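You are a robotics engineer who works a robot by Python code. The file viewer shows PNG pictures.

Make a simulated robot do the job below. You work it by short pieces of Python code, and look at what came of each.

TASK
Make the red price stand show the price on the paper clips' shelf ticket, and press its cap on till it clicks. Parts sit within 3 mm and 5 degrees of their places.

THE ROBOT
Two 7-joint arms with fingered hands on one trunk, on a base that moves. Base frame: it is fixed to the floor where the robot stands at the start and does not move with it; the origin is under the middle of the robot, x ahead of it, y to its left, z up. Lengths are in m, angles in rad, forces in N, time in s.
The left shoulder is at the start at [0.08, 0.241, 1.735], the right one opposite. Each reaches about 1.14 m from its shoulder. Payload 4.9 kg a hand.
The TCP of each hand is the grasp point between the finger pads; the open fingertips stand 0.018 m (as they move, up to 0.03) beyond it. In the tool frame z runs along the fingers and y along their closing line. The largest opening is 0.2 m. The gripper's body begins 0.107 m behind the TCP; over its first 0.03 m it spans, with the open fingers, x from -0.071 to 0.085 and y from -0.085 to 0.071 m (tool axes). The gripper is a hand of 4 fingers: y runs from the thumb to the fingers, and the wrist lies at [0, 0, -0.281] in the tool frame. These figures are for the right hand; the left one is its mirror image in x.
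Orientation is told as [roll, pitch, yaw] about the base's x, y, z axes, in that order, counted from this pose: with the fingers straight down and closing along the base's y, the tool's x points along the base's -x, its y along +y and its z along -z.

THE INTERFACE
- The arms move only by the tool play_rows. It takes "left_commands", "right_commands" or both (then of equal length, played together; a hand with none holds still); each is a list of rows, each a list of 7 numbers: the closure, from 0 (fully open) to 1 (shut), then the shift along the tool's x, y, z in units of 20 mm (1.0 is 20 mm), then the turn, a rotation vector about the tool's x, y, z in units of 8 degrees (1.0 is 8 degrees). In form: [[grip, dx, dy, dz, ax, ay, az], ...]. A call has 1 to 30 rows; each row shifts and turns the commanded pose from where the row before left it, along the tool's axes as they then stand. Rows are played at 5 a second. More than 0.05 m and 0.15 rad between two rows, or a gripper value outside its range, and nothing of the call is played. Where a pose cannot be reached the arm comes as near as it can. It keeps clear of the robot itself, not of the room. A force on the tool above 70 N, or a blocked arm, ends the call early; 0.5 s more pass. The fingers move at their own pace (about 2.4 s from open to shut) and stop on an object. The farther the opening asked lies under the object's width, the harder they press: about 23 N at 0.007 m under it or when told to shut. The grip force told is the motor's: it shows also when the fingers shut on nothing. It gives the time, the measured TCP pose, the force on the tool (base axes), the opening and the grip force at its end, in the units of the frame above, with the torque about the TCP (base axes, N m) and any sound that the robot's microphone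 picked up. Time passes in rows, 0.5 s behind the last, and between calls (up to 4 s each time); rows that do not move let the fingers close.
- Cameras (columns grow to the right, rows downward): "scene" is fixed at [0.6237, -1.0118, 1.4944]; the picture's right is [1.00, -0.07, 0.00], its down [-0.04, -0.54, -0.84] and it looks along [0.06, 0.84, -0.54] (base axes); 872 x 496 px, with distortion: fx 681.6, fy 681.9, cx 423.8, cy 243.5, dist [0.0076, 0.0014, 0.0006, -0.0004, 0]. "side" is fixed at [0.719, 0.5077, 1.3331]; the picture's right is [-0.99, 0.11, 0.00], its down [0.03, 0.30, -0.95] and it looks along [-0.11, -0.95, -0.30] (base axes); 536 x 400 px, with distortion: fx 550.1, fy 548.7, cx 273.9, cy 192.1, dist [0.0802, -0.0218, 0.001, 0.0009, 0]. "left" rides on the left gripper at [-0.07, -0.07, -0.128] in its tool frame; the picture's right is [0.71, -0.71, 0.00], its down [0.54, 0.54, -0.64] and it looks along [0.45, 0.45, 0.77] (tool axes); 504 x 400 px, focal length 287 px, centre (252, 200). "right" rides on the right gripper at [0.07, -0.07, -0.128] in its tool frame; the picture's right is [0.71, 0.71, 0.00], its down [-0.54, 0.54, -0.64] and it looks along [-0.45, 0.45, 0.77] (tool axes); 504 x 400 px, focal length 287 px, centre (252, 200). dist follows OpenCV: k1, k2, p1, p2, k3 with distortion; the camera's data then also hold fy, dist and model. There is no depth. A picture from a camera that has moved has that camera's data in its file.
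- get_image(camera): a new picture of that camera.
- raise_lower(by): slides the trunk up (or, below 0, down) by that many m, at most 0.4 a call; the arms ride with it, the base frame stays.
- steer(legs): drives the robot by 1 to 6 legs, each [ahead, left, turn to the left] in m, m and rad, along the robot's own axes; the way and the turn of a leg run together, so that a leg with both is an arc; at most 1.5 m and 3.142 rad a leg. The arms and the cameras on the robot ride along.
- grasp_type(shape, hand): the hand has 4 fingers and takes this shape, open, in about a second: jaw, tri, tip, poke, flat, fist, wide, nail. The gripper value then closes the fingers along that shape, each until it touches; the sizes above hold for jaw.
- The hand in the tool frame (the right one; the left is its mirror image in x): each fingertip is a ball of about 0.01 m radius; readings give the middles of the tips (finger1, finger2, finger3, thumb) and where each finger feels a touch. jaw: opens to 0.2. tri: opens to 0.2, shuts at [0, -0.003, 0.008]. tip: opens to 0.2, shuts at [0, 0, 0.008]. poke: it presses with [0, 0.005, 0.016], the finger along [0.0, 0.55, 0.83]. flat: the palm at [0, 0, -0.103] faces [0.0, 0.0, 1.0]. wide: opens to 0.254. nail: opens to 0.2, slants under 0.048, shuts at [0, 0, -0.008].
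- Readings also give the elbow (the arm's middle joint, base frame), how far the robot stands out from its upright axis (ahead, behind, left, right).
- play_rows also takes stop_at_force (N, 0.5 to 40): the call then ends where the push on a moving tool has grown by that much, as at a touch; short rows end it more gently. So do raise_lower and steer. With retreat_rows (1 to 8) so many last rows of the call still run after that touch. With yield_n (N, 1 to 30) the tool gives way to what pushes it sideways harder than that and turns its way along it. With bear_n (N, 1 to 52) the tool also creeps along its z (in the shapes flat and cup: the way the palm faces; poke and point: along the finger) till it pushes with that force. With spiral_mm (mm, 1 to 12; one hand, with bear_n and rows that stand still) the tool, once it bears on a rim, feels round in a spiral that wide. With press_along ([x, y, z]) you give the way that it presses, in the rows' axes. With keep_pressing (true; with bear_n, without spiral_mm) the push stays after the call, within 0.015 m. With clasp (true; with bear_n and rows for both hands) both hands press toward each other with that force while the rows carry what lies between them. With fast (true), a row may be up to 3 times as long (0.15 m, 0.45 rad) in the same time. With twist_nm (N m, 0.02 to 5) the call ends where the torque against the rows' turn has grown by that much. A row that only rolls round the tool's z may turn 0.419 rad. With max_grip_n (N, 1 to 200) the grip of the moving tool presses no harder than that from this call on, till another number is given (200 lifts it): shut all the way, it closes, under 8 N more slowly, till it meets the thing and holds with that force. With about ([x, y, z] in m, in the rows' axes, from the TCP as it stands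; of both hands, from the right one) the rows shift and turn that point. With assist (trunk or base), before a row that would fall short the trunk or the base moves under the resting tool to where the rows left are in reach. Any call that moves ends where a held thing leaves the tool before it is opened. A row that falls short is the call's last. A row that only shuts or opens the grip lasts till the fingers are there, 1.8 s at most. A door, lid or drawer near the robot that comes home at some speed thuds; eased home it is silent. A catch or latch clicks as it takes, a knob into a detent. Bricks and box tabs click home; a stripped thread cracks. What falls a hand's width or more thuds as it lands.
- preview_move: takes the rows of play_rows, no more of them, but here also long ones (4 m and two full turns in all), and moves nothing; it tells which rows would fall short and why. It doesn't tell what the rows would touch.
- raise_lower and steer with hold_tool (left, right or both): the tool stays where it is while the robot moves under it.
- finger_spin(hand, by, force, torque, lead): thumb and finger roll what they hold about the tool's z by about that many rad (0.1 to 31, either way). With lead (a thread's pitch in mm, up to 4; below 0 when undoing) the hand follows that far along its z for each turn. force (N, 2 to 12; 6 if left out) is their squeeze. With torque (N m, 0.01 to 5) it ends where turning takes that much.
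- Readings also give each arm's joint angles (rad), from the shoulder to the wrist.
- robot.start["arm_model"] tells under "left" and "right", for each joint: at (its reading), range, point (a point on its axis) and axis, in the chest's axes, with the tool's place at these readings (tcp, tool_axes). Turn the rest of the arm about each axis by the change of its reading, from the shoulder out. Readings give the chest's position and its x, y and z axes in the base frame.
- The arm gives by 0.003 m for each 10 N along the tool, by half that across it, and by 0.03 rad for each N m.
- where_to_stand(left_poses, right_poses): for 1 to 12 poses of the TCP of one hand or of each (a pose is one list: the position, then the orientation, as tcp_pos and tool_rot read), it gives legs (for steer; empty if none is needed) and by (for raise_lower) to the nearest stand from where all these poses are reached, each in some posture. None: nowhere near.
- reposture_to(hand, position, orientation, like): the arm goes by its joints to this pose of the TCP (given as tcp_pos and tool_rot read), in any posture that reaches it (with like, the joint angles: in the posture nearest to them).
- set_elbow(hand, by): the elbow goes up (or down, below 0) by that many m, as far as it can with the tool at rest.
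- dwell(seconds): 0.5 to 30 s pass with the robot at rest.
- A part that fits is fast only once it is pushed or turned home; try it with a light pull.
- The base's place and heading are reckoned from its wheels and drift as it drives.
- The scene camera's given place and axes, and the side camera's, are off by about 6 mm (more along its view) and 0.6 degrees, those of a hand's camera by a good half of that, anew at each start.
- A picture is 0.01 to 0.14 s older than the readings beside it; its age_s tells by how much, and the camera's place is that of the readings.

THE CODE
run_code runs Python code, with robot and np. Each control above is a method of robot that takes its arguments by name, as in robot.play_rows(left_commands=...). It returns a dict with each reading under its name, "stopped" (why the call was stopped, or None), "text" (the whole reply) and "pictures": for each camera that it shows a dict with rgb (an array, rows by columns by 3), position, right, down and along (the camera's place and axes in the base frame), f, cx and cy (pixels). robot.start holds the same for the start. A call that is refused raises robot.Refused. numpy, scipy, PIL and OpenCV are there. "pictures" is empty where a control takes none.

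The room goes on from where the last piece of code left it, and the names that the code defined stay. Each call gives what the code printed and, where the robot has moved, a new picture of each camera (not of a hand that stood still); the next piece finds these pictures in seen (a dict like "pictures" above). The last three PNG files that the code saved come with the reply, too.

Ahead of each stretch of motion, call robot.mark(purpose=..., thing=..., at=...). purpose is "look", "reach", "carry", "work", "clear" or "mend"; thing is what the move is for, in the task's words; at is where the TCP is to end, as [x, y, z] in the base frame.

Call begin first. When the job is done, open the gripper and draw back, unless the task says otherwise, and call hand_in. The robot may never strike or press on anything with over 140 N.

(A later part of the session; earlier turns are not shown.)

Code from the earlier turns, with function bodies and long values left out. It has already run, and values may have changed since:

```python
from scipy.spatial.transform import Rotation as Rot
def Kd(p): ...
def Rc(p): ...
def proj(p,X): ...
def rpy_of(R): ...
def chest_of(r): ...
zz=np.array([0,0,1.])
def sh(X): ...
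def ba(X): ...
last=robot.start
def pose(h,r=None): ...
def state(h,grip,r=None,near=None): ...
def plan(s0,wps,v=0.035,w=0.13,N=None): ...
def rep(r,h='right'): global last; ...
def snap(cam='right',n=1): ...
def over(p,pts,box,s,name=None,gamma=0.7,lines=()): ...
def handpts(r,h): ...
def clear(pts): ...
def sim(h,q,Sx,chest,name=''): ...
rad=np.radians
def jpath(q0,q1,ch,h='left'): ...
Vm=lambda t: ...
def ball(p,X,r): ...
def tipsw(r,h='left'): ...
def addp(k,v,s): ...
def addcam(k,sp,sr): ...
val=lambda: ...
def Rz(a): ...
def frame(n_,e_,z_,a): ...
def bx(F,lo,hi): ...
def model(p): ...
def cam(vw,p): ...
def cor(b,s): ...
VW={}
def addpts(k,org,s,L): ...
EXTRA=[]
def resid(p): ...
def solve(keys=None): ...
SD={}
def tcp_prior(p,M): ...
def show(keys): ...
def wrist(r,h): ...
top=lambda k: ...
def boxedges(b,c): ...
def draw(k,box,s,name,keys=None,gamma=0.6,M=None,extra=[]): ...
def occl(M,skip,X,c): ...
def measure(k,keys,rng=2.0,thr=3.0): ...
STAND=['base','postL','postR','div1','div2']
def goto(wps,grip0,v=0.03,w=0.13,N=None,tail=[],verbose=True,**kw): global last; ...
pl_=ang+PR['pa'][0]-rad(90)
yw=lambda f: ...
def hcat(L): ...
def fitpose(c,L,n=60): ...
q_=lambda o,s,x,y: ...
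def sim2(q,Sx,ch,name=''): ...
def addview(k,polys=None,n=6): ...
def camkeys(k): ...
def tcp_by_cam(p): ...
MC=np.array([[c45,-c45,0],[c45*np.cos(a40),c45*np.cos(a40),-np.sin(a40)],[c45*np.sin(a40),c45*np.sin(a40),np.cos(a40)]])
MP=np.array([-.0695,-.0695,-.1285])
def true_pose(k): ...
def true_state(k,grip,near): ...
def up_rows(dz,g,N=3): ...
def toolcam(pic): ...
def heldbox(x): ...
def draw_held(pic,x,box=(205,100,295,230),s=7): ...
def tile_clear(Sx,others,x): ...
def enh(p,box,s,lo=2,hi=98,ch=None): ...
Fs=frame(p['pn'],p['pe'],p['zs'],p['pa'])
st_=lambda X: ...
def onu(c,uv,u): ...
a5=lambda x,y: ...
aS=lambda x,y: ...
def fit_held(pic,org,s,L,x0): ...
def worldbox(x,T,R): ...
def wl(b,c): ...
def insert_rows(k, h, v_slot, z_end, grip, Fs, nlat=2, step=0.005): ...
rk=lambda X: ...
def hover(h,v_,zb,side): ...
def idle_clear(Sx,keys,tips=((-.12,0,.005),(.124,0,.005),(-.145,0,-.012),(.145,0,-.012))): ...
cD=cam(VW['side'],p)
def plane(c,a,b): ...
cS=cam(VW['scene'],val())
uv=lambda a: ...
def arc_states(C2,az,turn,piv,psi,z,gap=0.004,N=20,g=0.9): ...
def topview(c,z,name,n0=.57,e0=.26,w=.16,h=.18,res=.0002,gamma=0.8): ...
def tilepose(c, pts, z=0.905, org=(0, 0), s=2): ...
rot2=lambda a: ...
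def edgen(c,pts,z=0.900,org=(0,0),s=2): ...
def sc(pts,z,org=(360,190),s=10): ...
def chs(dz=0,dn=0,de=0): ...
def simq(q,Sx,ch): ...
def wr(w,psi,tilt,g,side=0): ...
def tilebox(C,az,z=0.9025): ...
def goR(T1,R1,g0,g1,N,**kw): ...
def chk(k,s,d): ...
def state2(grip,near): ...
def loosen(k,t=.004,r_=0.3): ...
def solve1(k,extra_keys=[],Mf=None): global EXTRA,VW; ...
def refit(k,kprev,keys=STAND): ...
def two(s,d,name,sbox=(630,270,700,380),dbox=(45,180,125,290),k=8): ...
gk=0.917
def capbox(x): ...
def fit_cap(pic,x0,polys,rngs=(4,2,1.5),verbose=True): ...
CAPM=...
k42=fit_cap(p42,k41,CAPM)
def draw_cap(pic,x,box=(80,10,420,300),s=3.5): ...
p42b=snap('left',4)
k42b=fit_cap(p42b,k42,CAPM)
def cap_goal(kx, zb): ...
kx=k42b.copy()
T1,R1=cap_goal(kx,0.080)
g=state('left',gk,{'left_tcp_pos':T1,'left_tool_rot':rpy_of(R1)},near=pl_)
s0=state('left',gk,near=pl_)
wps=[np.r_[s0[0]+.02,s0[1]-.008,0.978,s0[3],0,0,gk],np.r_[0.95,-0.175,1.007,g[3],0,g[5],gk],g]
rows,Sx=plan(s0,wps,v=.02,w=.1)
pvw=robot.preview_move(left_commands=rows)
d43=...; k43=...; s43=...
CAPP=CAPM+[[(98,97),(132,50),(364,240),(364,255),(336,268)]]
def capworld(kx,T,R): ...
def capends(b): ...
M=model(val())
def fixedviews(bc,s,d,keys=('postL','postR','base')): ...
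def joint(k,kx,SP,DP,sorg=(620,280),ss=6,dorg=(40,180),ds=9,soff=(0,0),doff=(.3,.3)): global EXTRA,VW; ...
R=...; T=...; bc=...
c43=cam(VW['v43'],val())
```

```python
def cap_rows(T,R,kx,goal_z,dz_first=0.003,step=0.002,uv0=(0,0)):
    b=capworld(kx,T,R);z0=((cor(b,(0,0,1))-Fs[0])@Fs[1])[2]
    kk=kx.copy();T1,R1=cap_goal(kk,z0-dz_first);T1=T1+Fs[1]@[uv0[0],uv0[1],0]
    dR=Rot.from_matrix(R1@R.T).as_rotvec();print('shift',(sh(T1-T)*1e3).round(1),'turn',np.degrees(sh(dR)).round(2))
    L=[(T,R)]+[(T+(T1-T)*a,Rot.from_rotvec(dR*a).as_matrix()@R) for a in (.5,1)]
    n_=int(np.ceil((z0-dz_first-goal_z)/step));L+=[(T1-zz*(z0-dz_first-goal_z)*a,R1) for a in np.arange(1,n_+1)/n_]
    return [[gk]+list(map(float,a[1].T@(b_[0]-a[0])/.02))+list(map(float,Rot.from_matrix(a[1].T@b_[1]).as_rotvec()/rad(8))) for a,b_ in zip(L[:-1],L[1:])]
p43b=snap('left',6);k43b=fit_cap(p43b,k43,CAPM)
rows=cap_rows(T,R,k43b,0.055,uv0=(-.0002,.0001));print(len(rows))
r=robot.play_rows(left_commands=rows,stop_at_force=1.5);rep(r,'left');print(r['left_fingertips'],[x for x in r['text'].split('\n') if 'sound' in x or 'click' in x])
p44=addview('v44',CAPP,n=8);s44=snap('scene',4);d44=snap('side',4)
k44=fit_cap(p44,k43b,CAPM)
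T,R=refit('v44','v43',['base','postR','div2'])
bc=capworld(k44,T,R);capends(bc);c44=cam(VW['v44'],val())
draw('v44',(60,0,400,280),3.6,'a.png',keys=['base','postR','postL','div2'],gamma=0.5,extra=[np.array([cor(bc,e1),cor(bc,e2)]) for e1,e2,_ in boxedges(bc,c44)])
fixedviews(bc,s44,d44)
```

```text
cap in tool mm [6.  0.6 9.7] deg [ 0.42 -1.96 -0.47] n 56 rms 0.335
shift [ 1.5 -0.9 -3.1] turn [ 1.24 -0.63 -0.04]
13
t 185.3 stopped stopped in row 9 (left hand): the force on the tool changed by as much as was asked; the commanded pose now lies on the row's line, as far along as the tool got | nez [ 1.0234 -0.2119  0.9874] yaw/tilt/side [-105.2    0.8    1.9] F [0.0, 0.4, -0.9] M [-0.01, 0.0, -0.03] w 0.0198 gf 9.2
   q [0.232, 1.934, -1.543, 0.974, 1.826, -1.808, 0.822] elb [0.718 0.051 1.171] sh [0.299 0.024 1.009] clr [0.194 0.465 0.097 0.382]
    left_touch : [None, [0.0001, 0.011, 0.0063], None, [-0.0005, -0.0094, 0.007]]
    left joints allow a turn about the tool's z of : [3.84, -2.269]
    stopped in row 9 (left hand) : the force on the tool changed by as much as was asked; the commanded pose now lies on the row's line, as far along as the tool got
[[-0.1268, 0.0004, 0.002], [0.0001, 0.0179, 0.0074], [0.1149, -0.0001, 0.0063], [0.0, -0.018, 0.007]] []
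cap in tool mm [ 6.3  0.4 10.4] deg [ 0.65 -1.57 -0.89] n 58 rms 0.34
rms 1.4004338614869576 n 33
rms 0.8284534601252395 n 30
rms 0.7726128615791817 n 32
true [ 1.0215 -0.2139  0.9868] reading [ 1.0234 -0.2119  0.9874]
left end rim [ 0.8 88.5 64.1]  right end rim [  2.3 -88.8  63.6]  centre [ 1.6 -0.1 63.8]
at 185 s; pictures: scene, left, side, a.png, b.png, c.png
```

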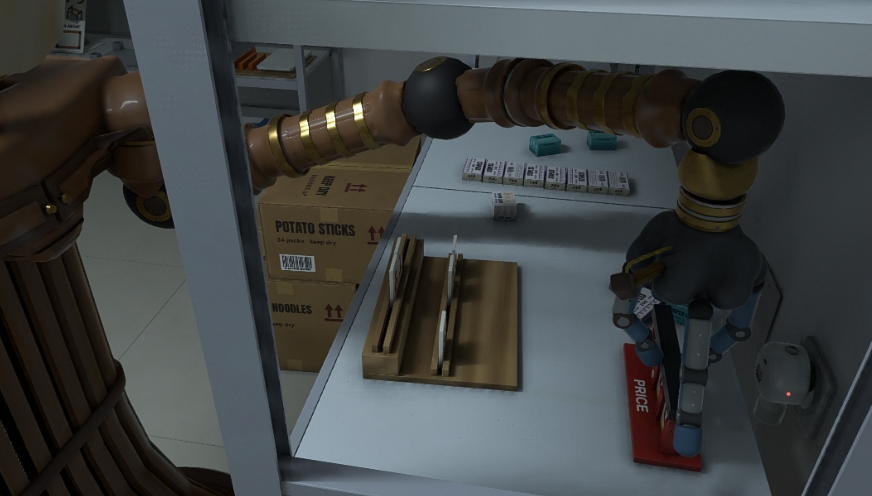

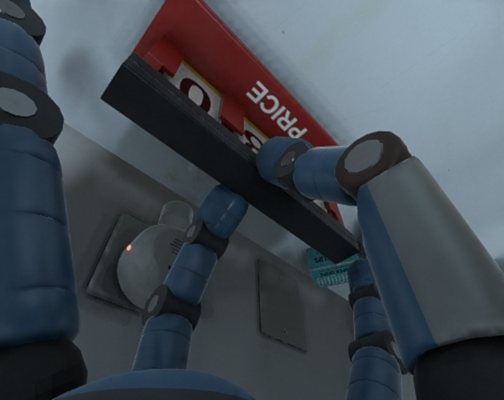

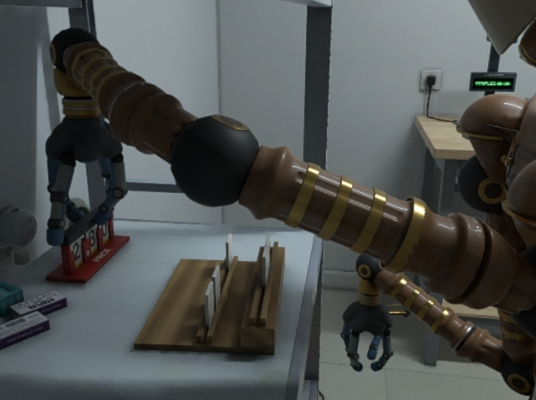

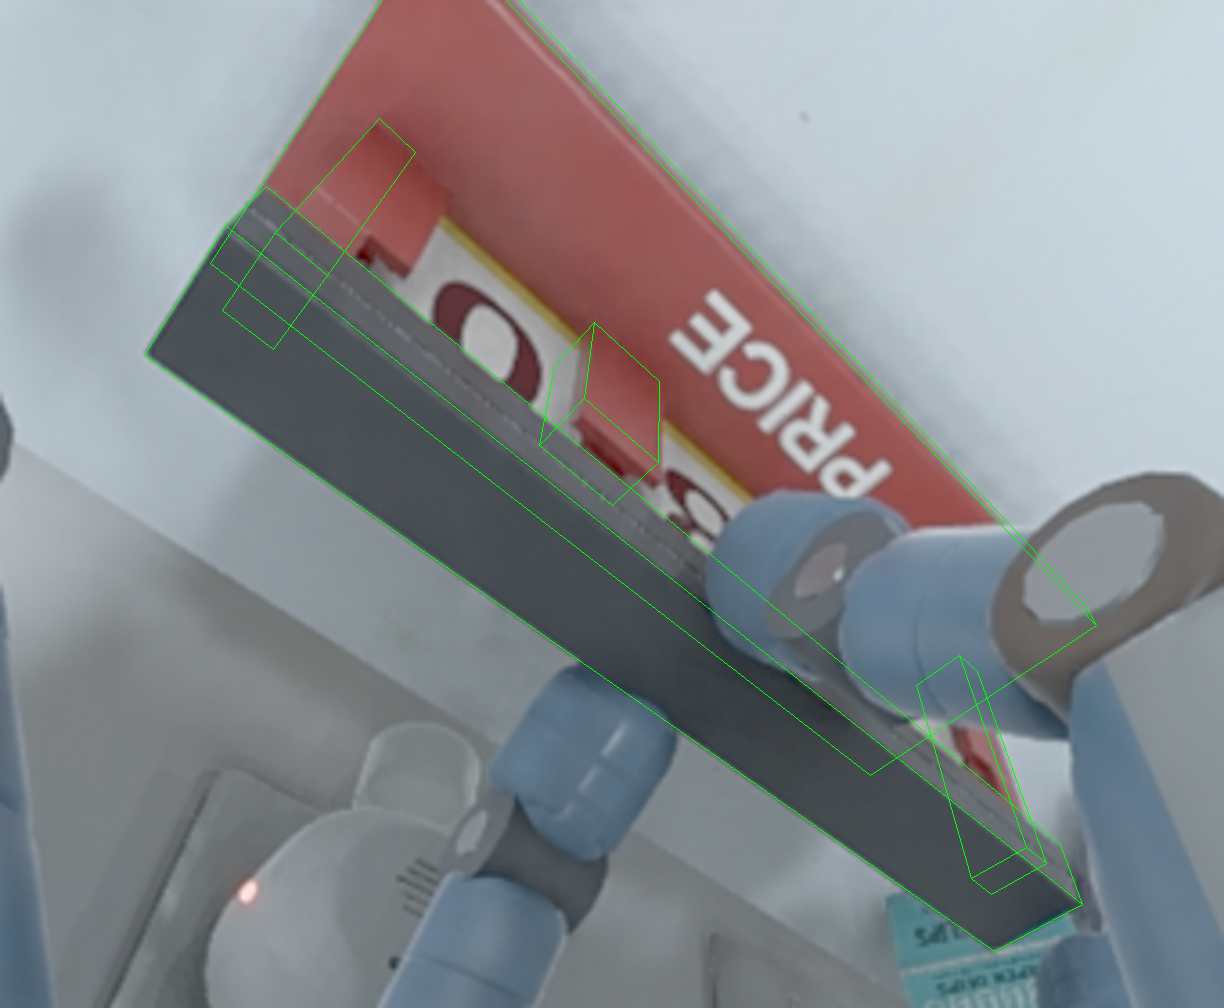

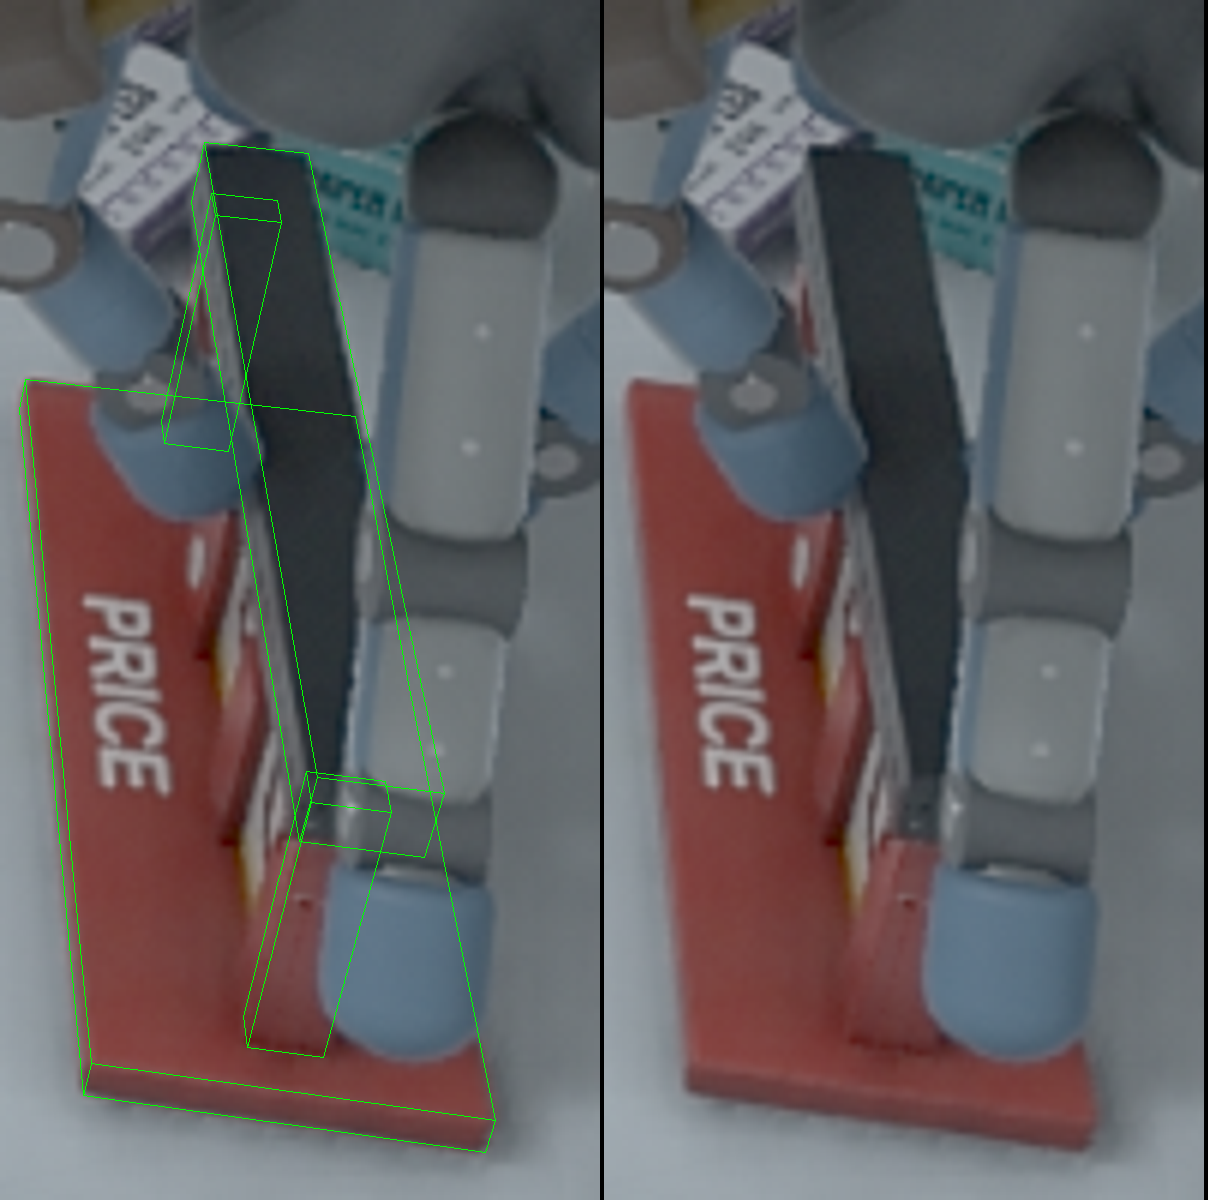

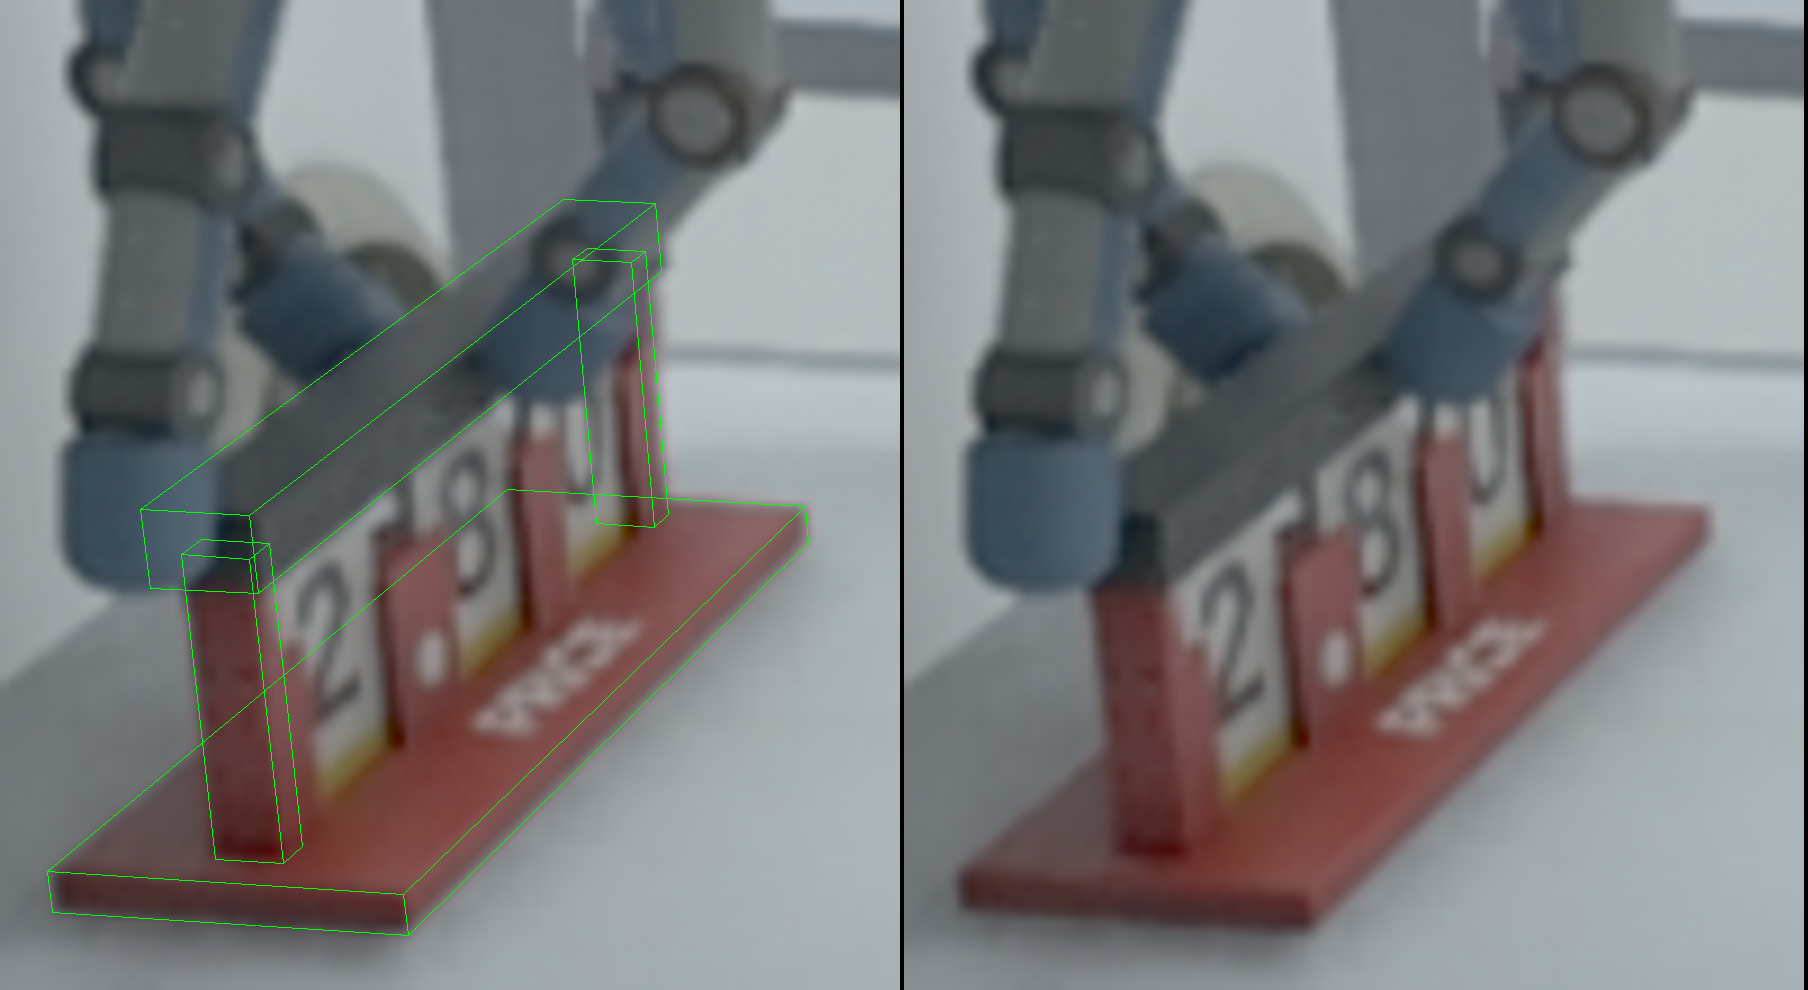

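```python
robot.mark(purpose='work',thing="price stand's cap",at=[float(x) for x in ba([1.023,-0.212,0.98])])
T,R=pose('left');dn_=list(map(float,R.T@(-zz*0.001)/.02))
r=robot.play_rows(left_commands=[[gk]+dn_+[0,0,0]]*11,stop_at_force=13);rep(r,'left');print(r['left_fingertips']);print(r['text'][:600])
p45=addview('v45',CAPP,n=8);s45=snap('scene',4);d45=snap('side',4)
k45=fit_cap(p45,k44,CAPM,rngs=(6,4,2,1.5))
T,R=refit('v45','v44',['base','postR','div2'])
bc=capworld(k45,T,R);capends(bc);c45_=cam(VW['v45'],val())
draw('v45',(60,0,400,280),3.6,'a.png',keys=['base','postR','postL','div2'],gamma=0.5,extra=[np.array([cor(bc,e1),cor(bc,e2)]) for e1,e2,_ in boxedges(bc,c45_)])
fixedviews(bc,s45,d45)
```

```text
t 187.7 stopped None | nez [ 1.0226 -0.2117  0.9843] yaw/tilt/side [-104.9    1.     1.9] F [1.8, 0.7, 12.0] M [0.01, -0.01, 0.01] w 0.0207 gf 9.4
   q [0.237, 1.927, -1.539, 0.984, 1.819, -1.801, 0.827] elb [0.72  0.053 1.164] sh [0.299 0.023 1.009] clr [0.196 0.465 0.1   0.382]
    left_touch : [None, [0.0004, 0.0118, 0.0066], None, [-0.0001, -0.0093, 0.0067]]
    left joints allow a turn about the tool's z of : [3.84, -2.269]
[[-0.1268, 0.0004, 0.002], [0.0001, 0.0179, 0.0074], [0.1149, -0.0001, 0.0063], [0.0004, -0.018, 0.0072]]
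time: 187.7
left_tcp_pos: [0.9386, -0.4577, 0.9843]
left_tool_rot: [0.017, 0.034, -1.831]
left_contact_force: [1.8, 0.7, 12.0]
left_moment: [0.01, -0.01, 0.01]
left_grip_width: 0.0207
left_gripper_force: 9.4
left_shape: tip
left_fingertips: [[-0.1268, 0.0004, 0.002], [0.0001, 0.0179, 0.0074], [0.1149, -0.0001, 0.0063], [0.0004, -0.018, 0.0072]]
left_touch: [-, [0.0004, 0.0118, 0.0066], -, [-0.0001, -0.0093, 0.0067]]
left_joint angles: [0.237, 1.927, -1.539, 0.984, 1.819, -1.801, 0.827]
left_elbow: [0.7108, -0.1265, 1.1643]
right_tcp_pos: [0.311, -0.762, 0.4295]
right_tool_rot: [0.0, -0.008, -0
cap in tool mm [6.3 0.8 8. ] deg [ 0.9  -1.62 -0.82] n 58 rms 0.315
rms 1.2598505006682776 n 29
rms 0.9163398294513883 n 28
rms 0.8458827403869985 n 28
true [ 1.021  -0.2138  0.9844] reading [ 1.0226 -0.2117  0.9843]
left end rim [ 0.6 88.6 64. ]  right end rim [  2.2 -88.8  63.7]  centre [ 1.4 -0.1 63.8]
at 188 s; pictures: scene, left, side, a.png, b.png, c.png
```

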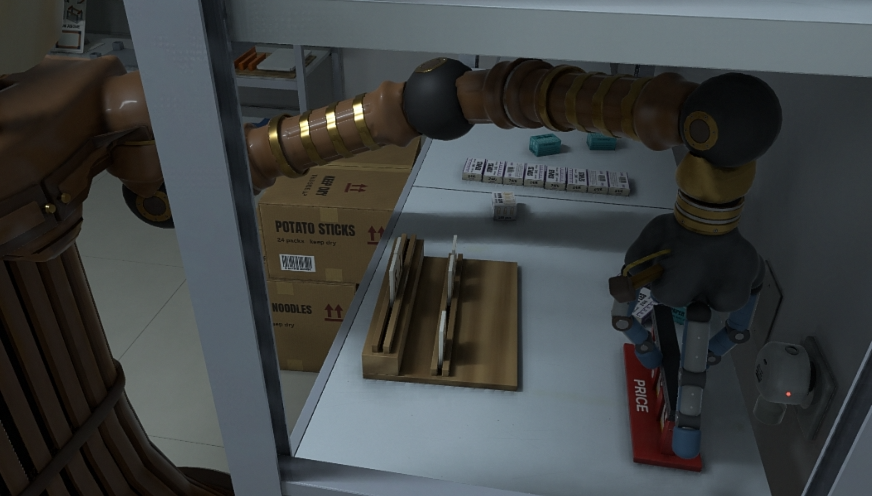

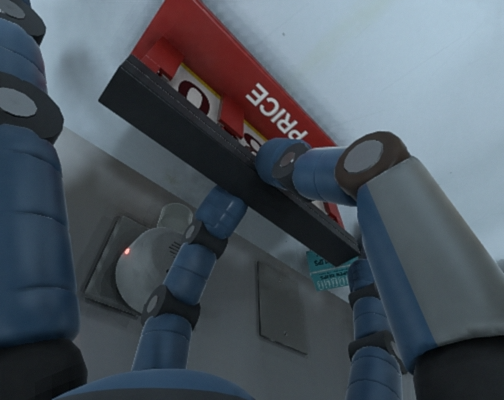

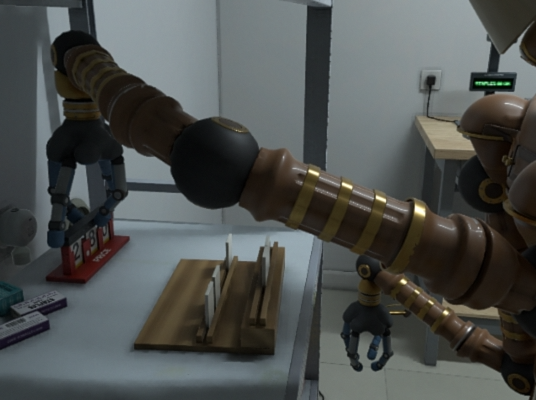

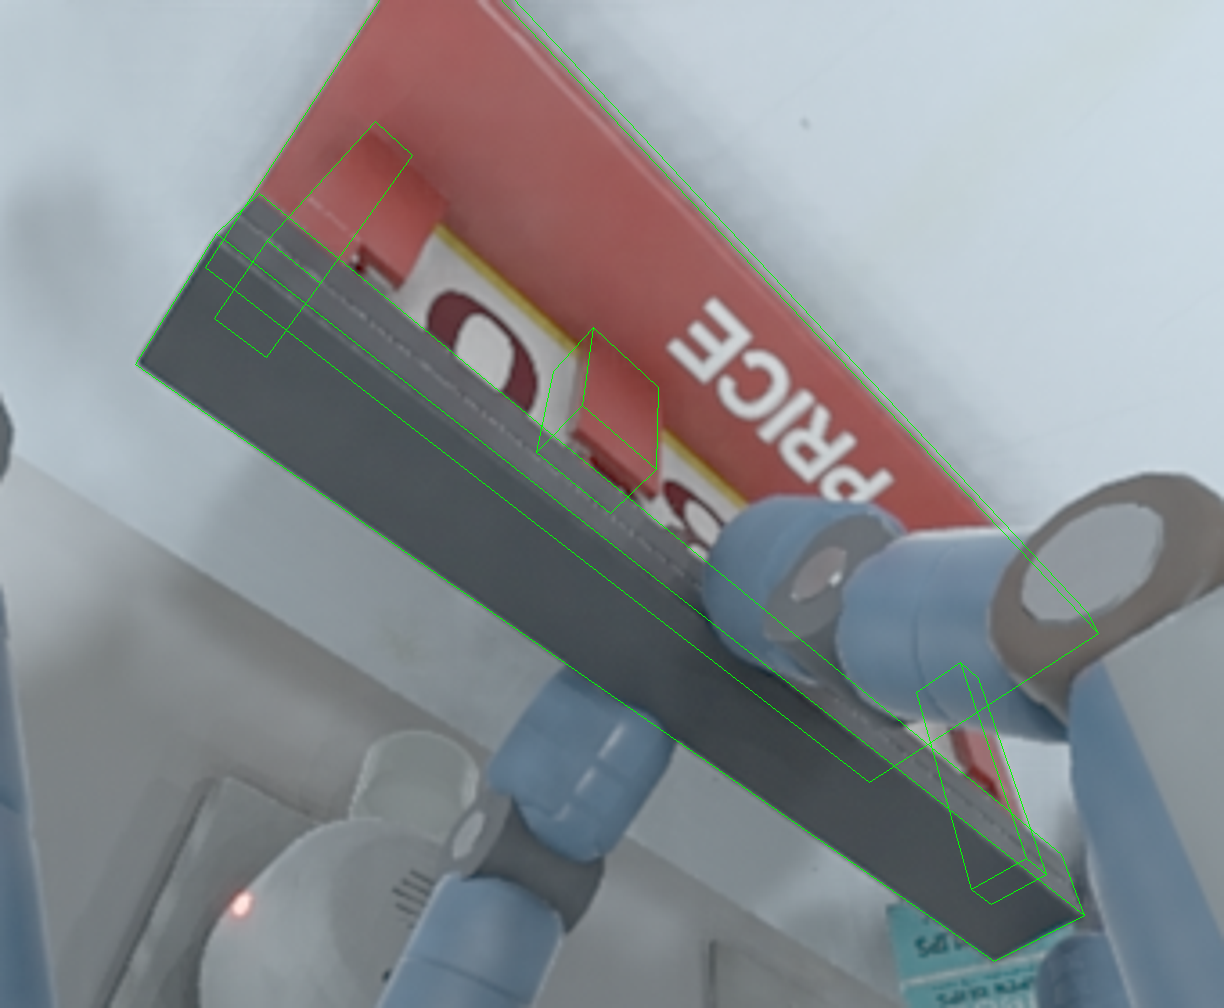

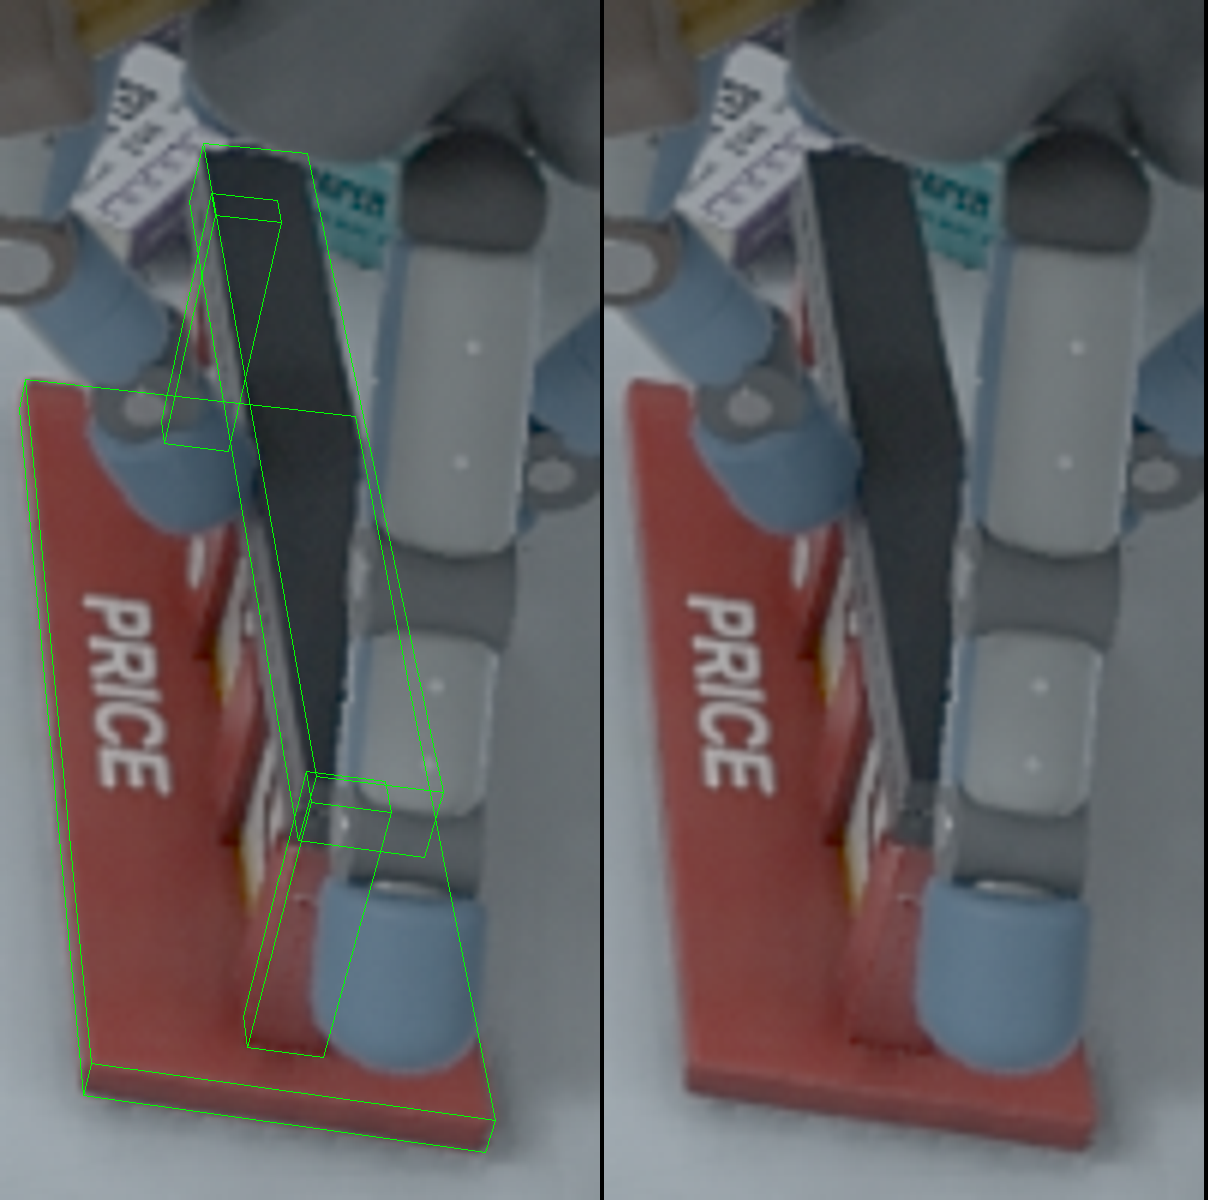

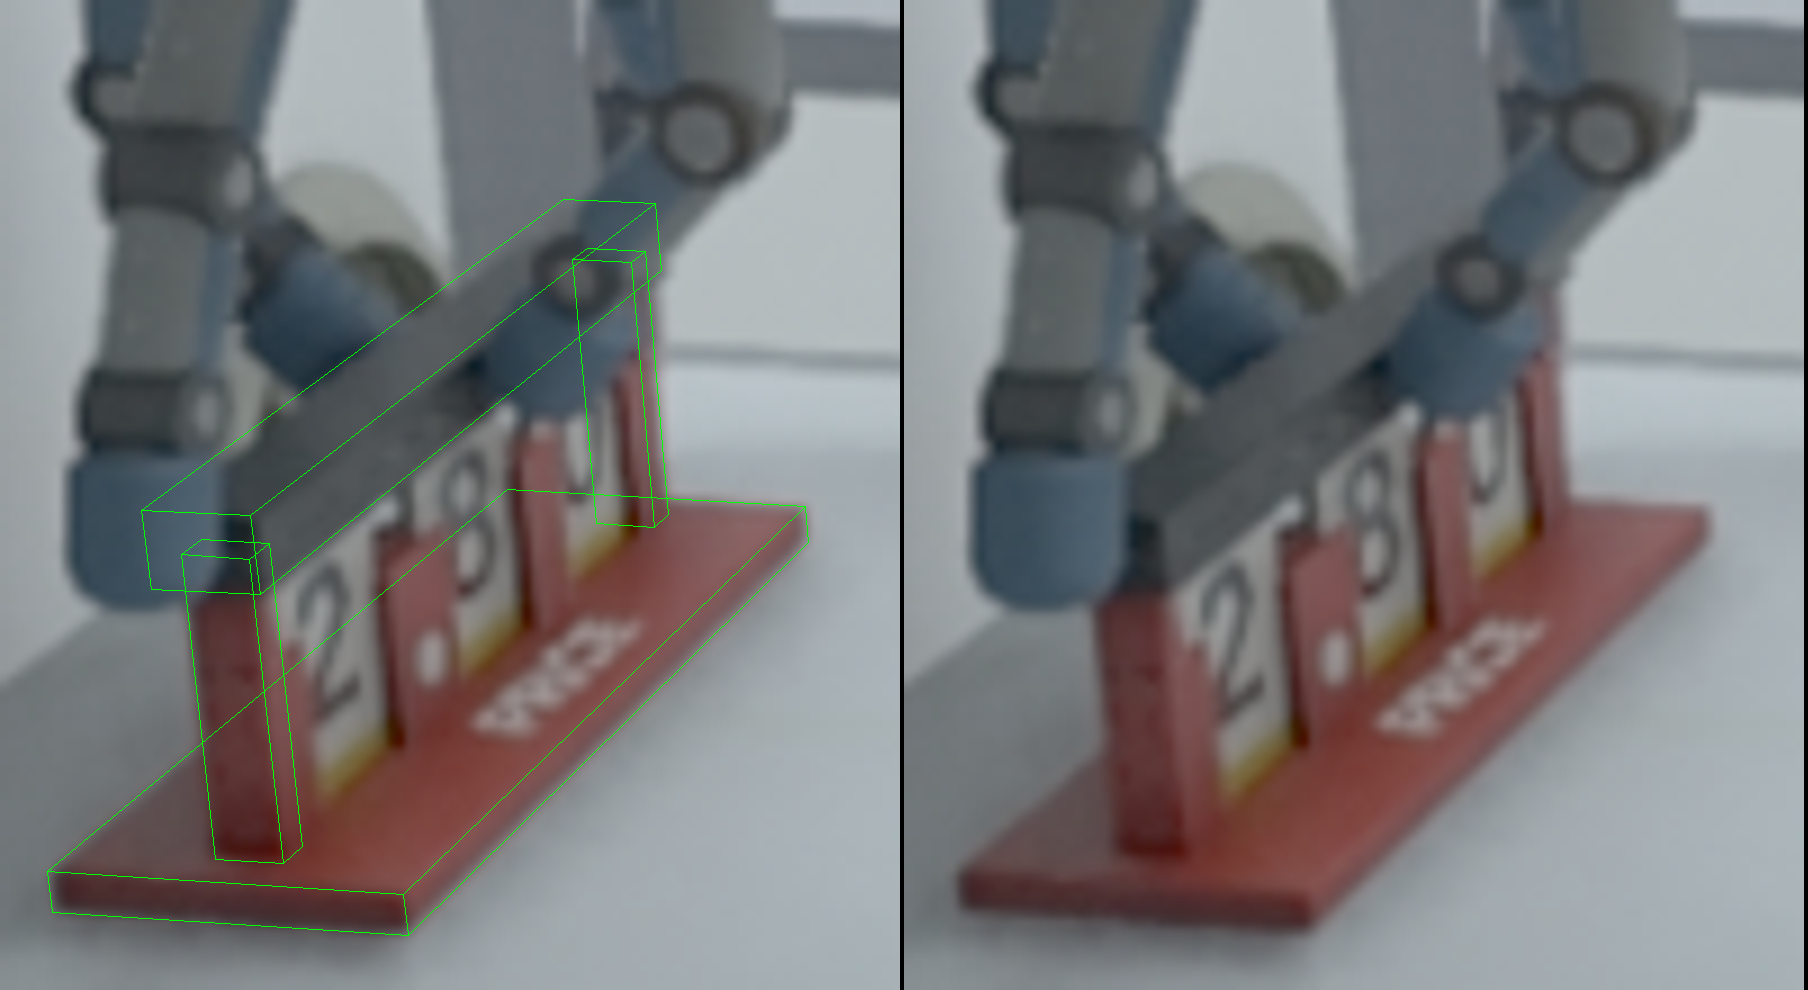

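```python
gp=0.945
T,R=pose('left');dn_=list(map(float,R.T@(-zz*0.0012)/.02))
r=robot.play_rows(left_commands=[[gp,0,0,0,0,0,0]],max_grip_n=24);rep(r,'left');print(r['left_fingertips'])
F0=r['left_contact_force'][2]
r=robot.play_rows(left_commands=[[gp]+dn_+[0,0,0]]*12,stop_at_force=float(np.clip(26-F0,5,26)));rep(r,'left');print(r['left_fingertips']);print(r['text'][-400:])
p46=addview('v46',CAPP,n=8);s46=snap('scene',4);d46=snap('side',4)
k46=fit_cap(p46,k45,CAPM,rngs=(6,4,2,1.5))
T,R=refit('v46','v45',['base','postR','div2'])
bc=capworld(k46,T,R);capends(bc);c46=cam(VW['v46'],val())
draw('v46',(60,0,400,280),3.6,'a.png',keys=['base','postR','postL','div2'],gamma=0.5,extra=[np.array([cor(bc,e1),cor(bc,e2)]) for e1,e2,_ in boxedges(bc,c46)])
fixedviews(bc,s46,d46)
```

```text
t 188.4 stopped None | nez [ 1.0226 -0.2118  0.9839] yaw/tilt/side [-104.9    1.     1.9] F [-0.4, 1.3, 11.1] M [-0.03, 0.01, 0.06] w 0.0211 gf 22.9
   q [0.236, 1.925, -1.539, 0.984, 1.819, -1.801, 0.827] elb [0.721 0.051 1.164] sh [0.299 0.023 1.009] clr [0.197 0.465 0.102 0.382]
    left_mean force : [0.7, 1.08, 11.27]
    left_touch : [None, [0.0006, 0.0105, 0.0055], None, [0.0007, -0.0093, 0.0058]]
    right_mean force : [0.2, 0.47, -0.27]
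    left joints allow a turn about the tool's z of : [3.84, -2.269]
[[-0.1268, 0.0004, 0.002], [0.0, 0.0182, 0.0069], [0.1169, -0.0002, 0.0059], [-0.0005, -0.0159, 0.0066]]
t 190.7 stopped stopped in row 9 (left hand): the force on the tool changed by as much as was asked; the commanded pose now lies on the row's line, as far along as the tool got | nez [ 1.0237 -0.2114  0.9833] yaw/tilt/side [-105.2    1.1    1.9] F [-1.1, 1.1, 5.3] M [0.03, 0.03, -0.01] w 0.0213 gf 22.7
   q [0.239, 1.922, -1.531, 0.993, 1.81, -1.803, 0.829] elb [0.722 0.052 1.162] sh [0.3   0.023 1.009] clr [0.199 0.466 0.102 0.381]
    left_touch : [None, [0.0012, 0.0115, 0.0066], None, [-0.0007, -0.0099, 0.0062]]
    left joints allow a turn about the tool's z of : [3.84, -2.269]
    heard : snap
    stopped in row 9 (left hand) : the force on the tool changed by as much as was asked; the commanded pose now lies on the row's line, as far along as the tool got
[[-0.1264, 0.0005, 0.0016], [0.0017, 0.0183, 0.0056], [0.1145, 0.0002, 0.0061], [-0.0005, -0.0159, 0.0066]]
.026, 0.814]
robot x, y, heading: [0.1466, -0.2595, -0.313]
stands out: [0.889, 0.3, 0.38, 0.508]
chest position: [0.1499, -0.2603, 1.0089]
chest axes: [[0.952, -0.3061, -0.003], [0.3061, 0.952, 0.0005], [0.0027, -0.0014, 1.0]]
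heard: snap
stopped in row 9 (left hand): the force on the tool changed by as much as was asked; the commanded pose now lies on the row's line, as far along as the tool got
cap in tool mm [6.6 0.8 7.5] deg [ 1.03 -1.56 -1.05] n 57 rms 0.275
rms 0.9487514524298392 n 30
rms 0.9080121825123936 n 29
rms 0.42445900019458027 n 23
true [ 1.0212 -0.2137  0.984 ] reading [ 1.0237 -0.2114  0.9833]
left end rim [ 0.8 89.  64.2]  right end rim [  2.5 -88.3  63.5]  centre [ 1.6  0.3 63.9]
at 191 s; pictures: scene, side, a.png, b.png, c.png
```

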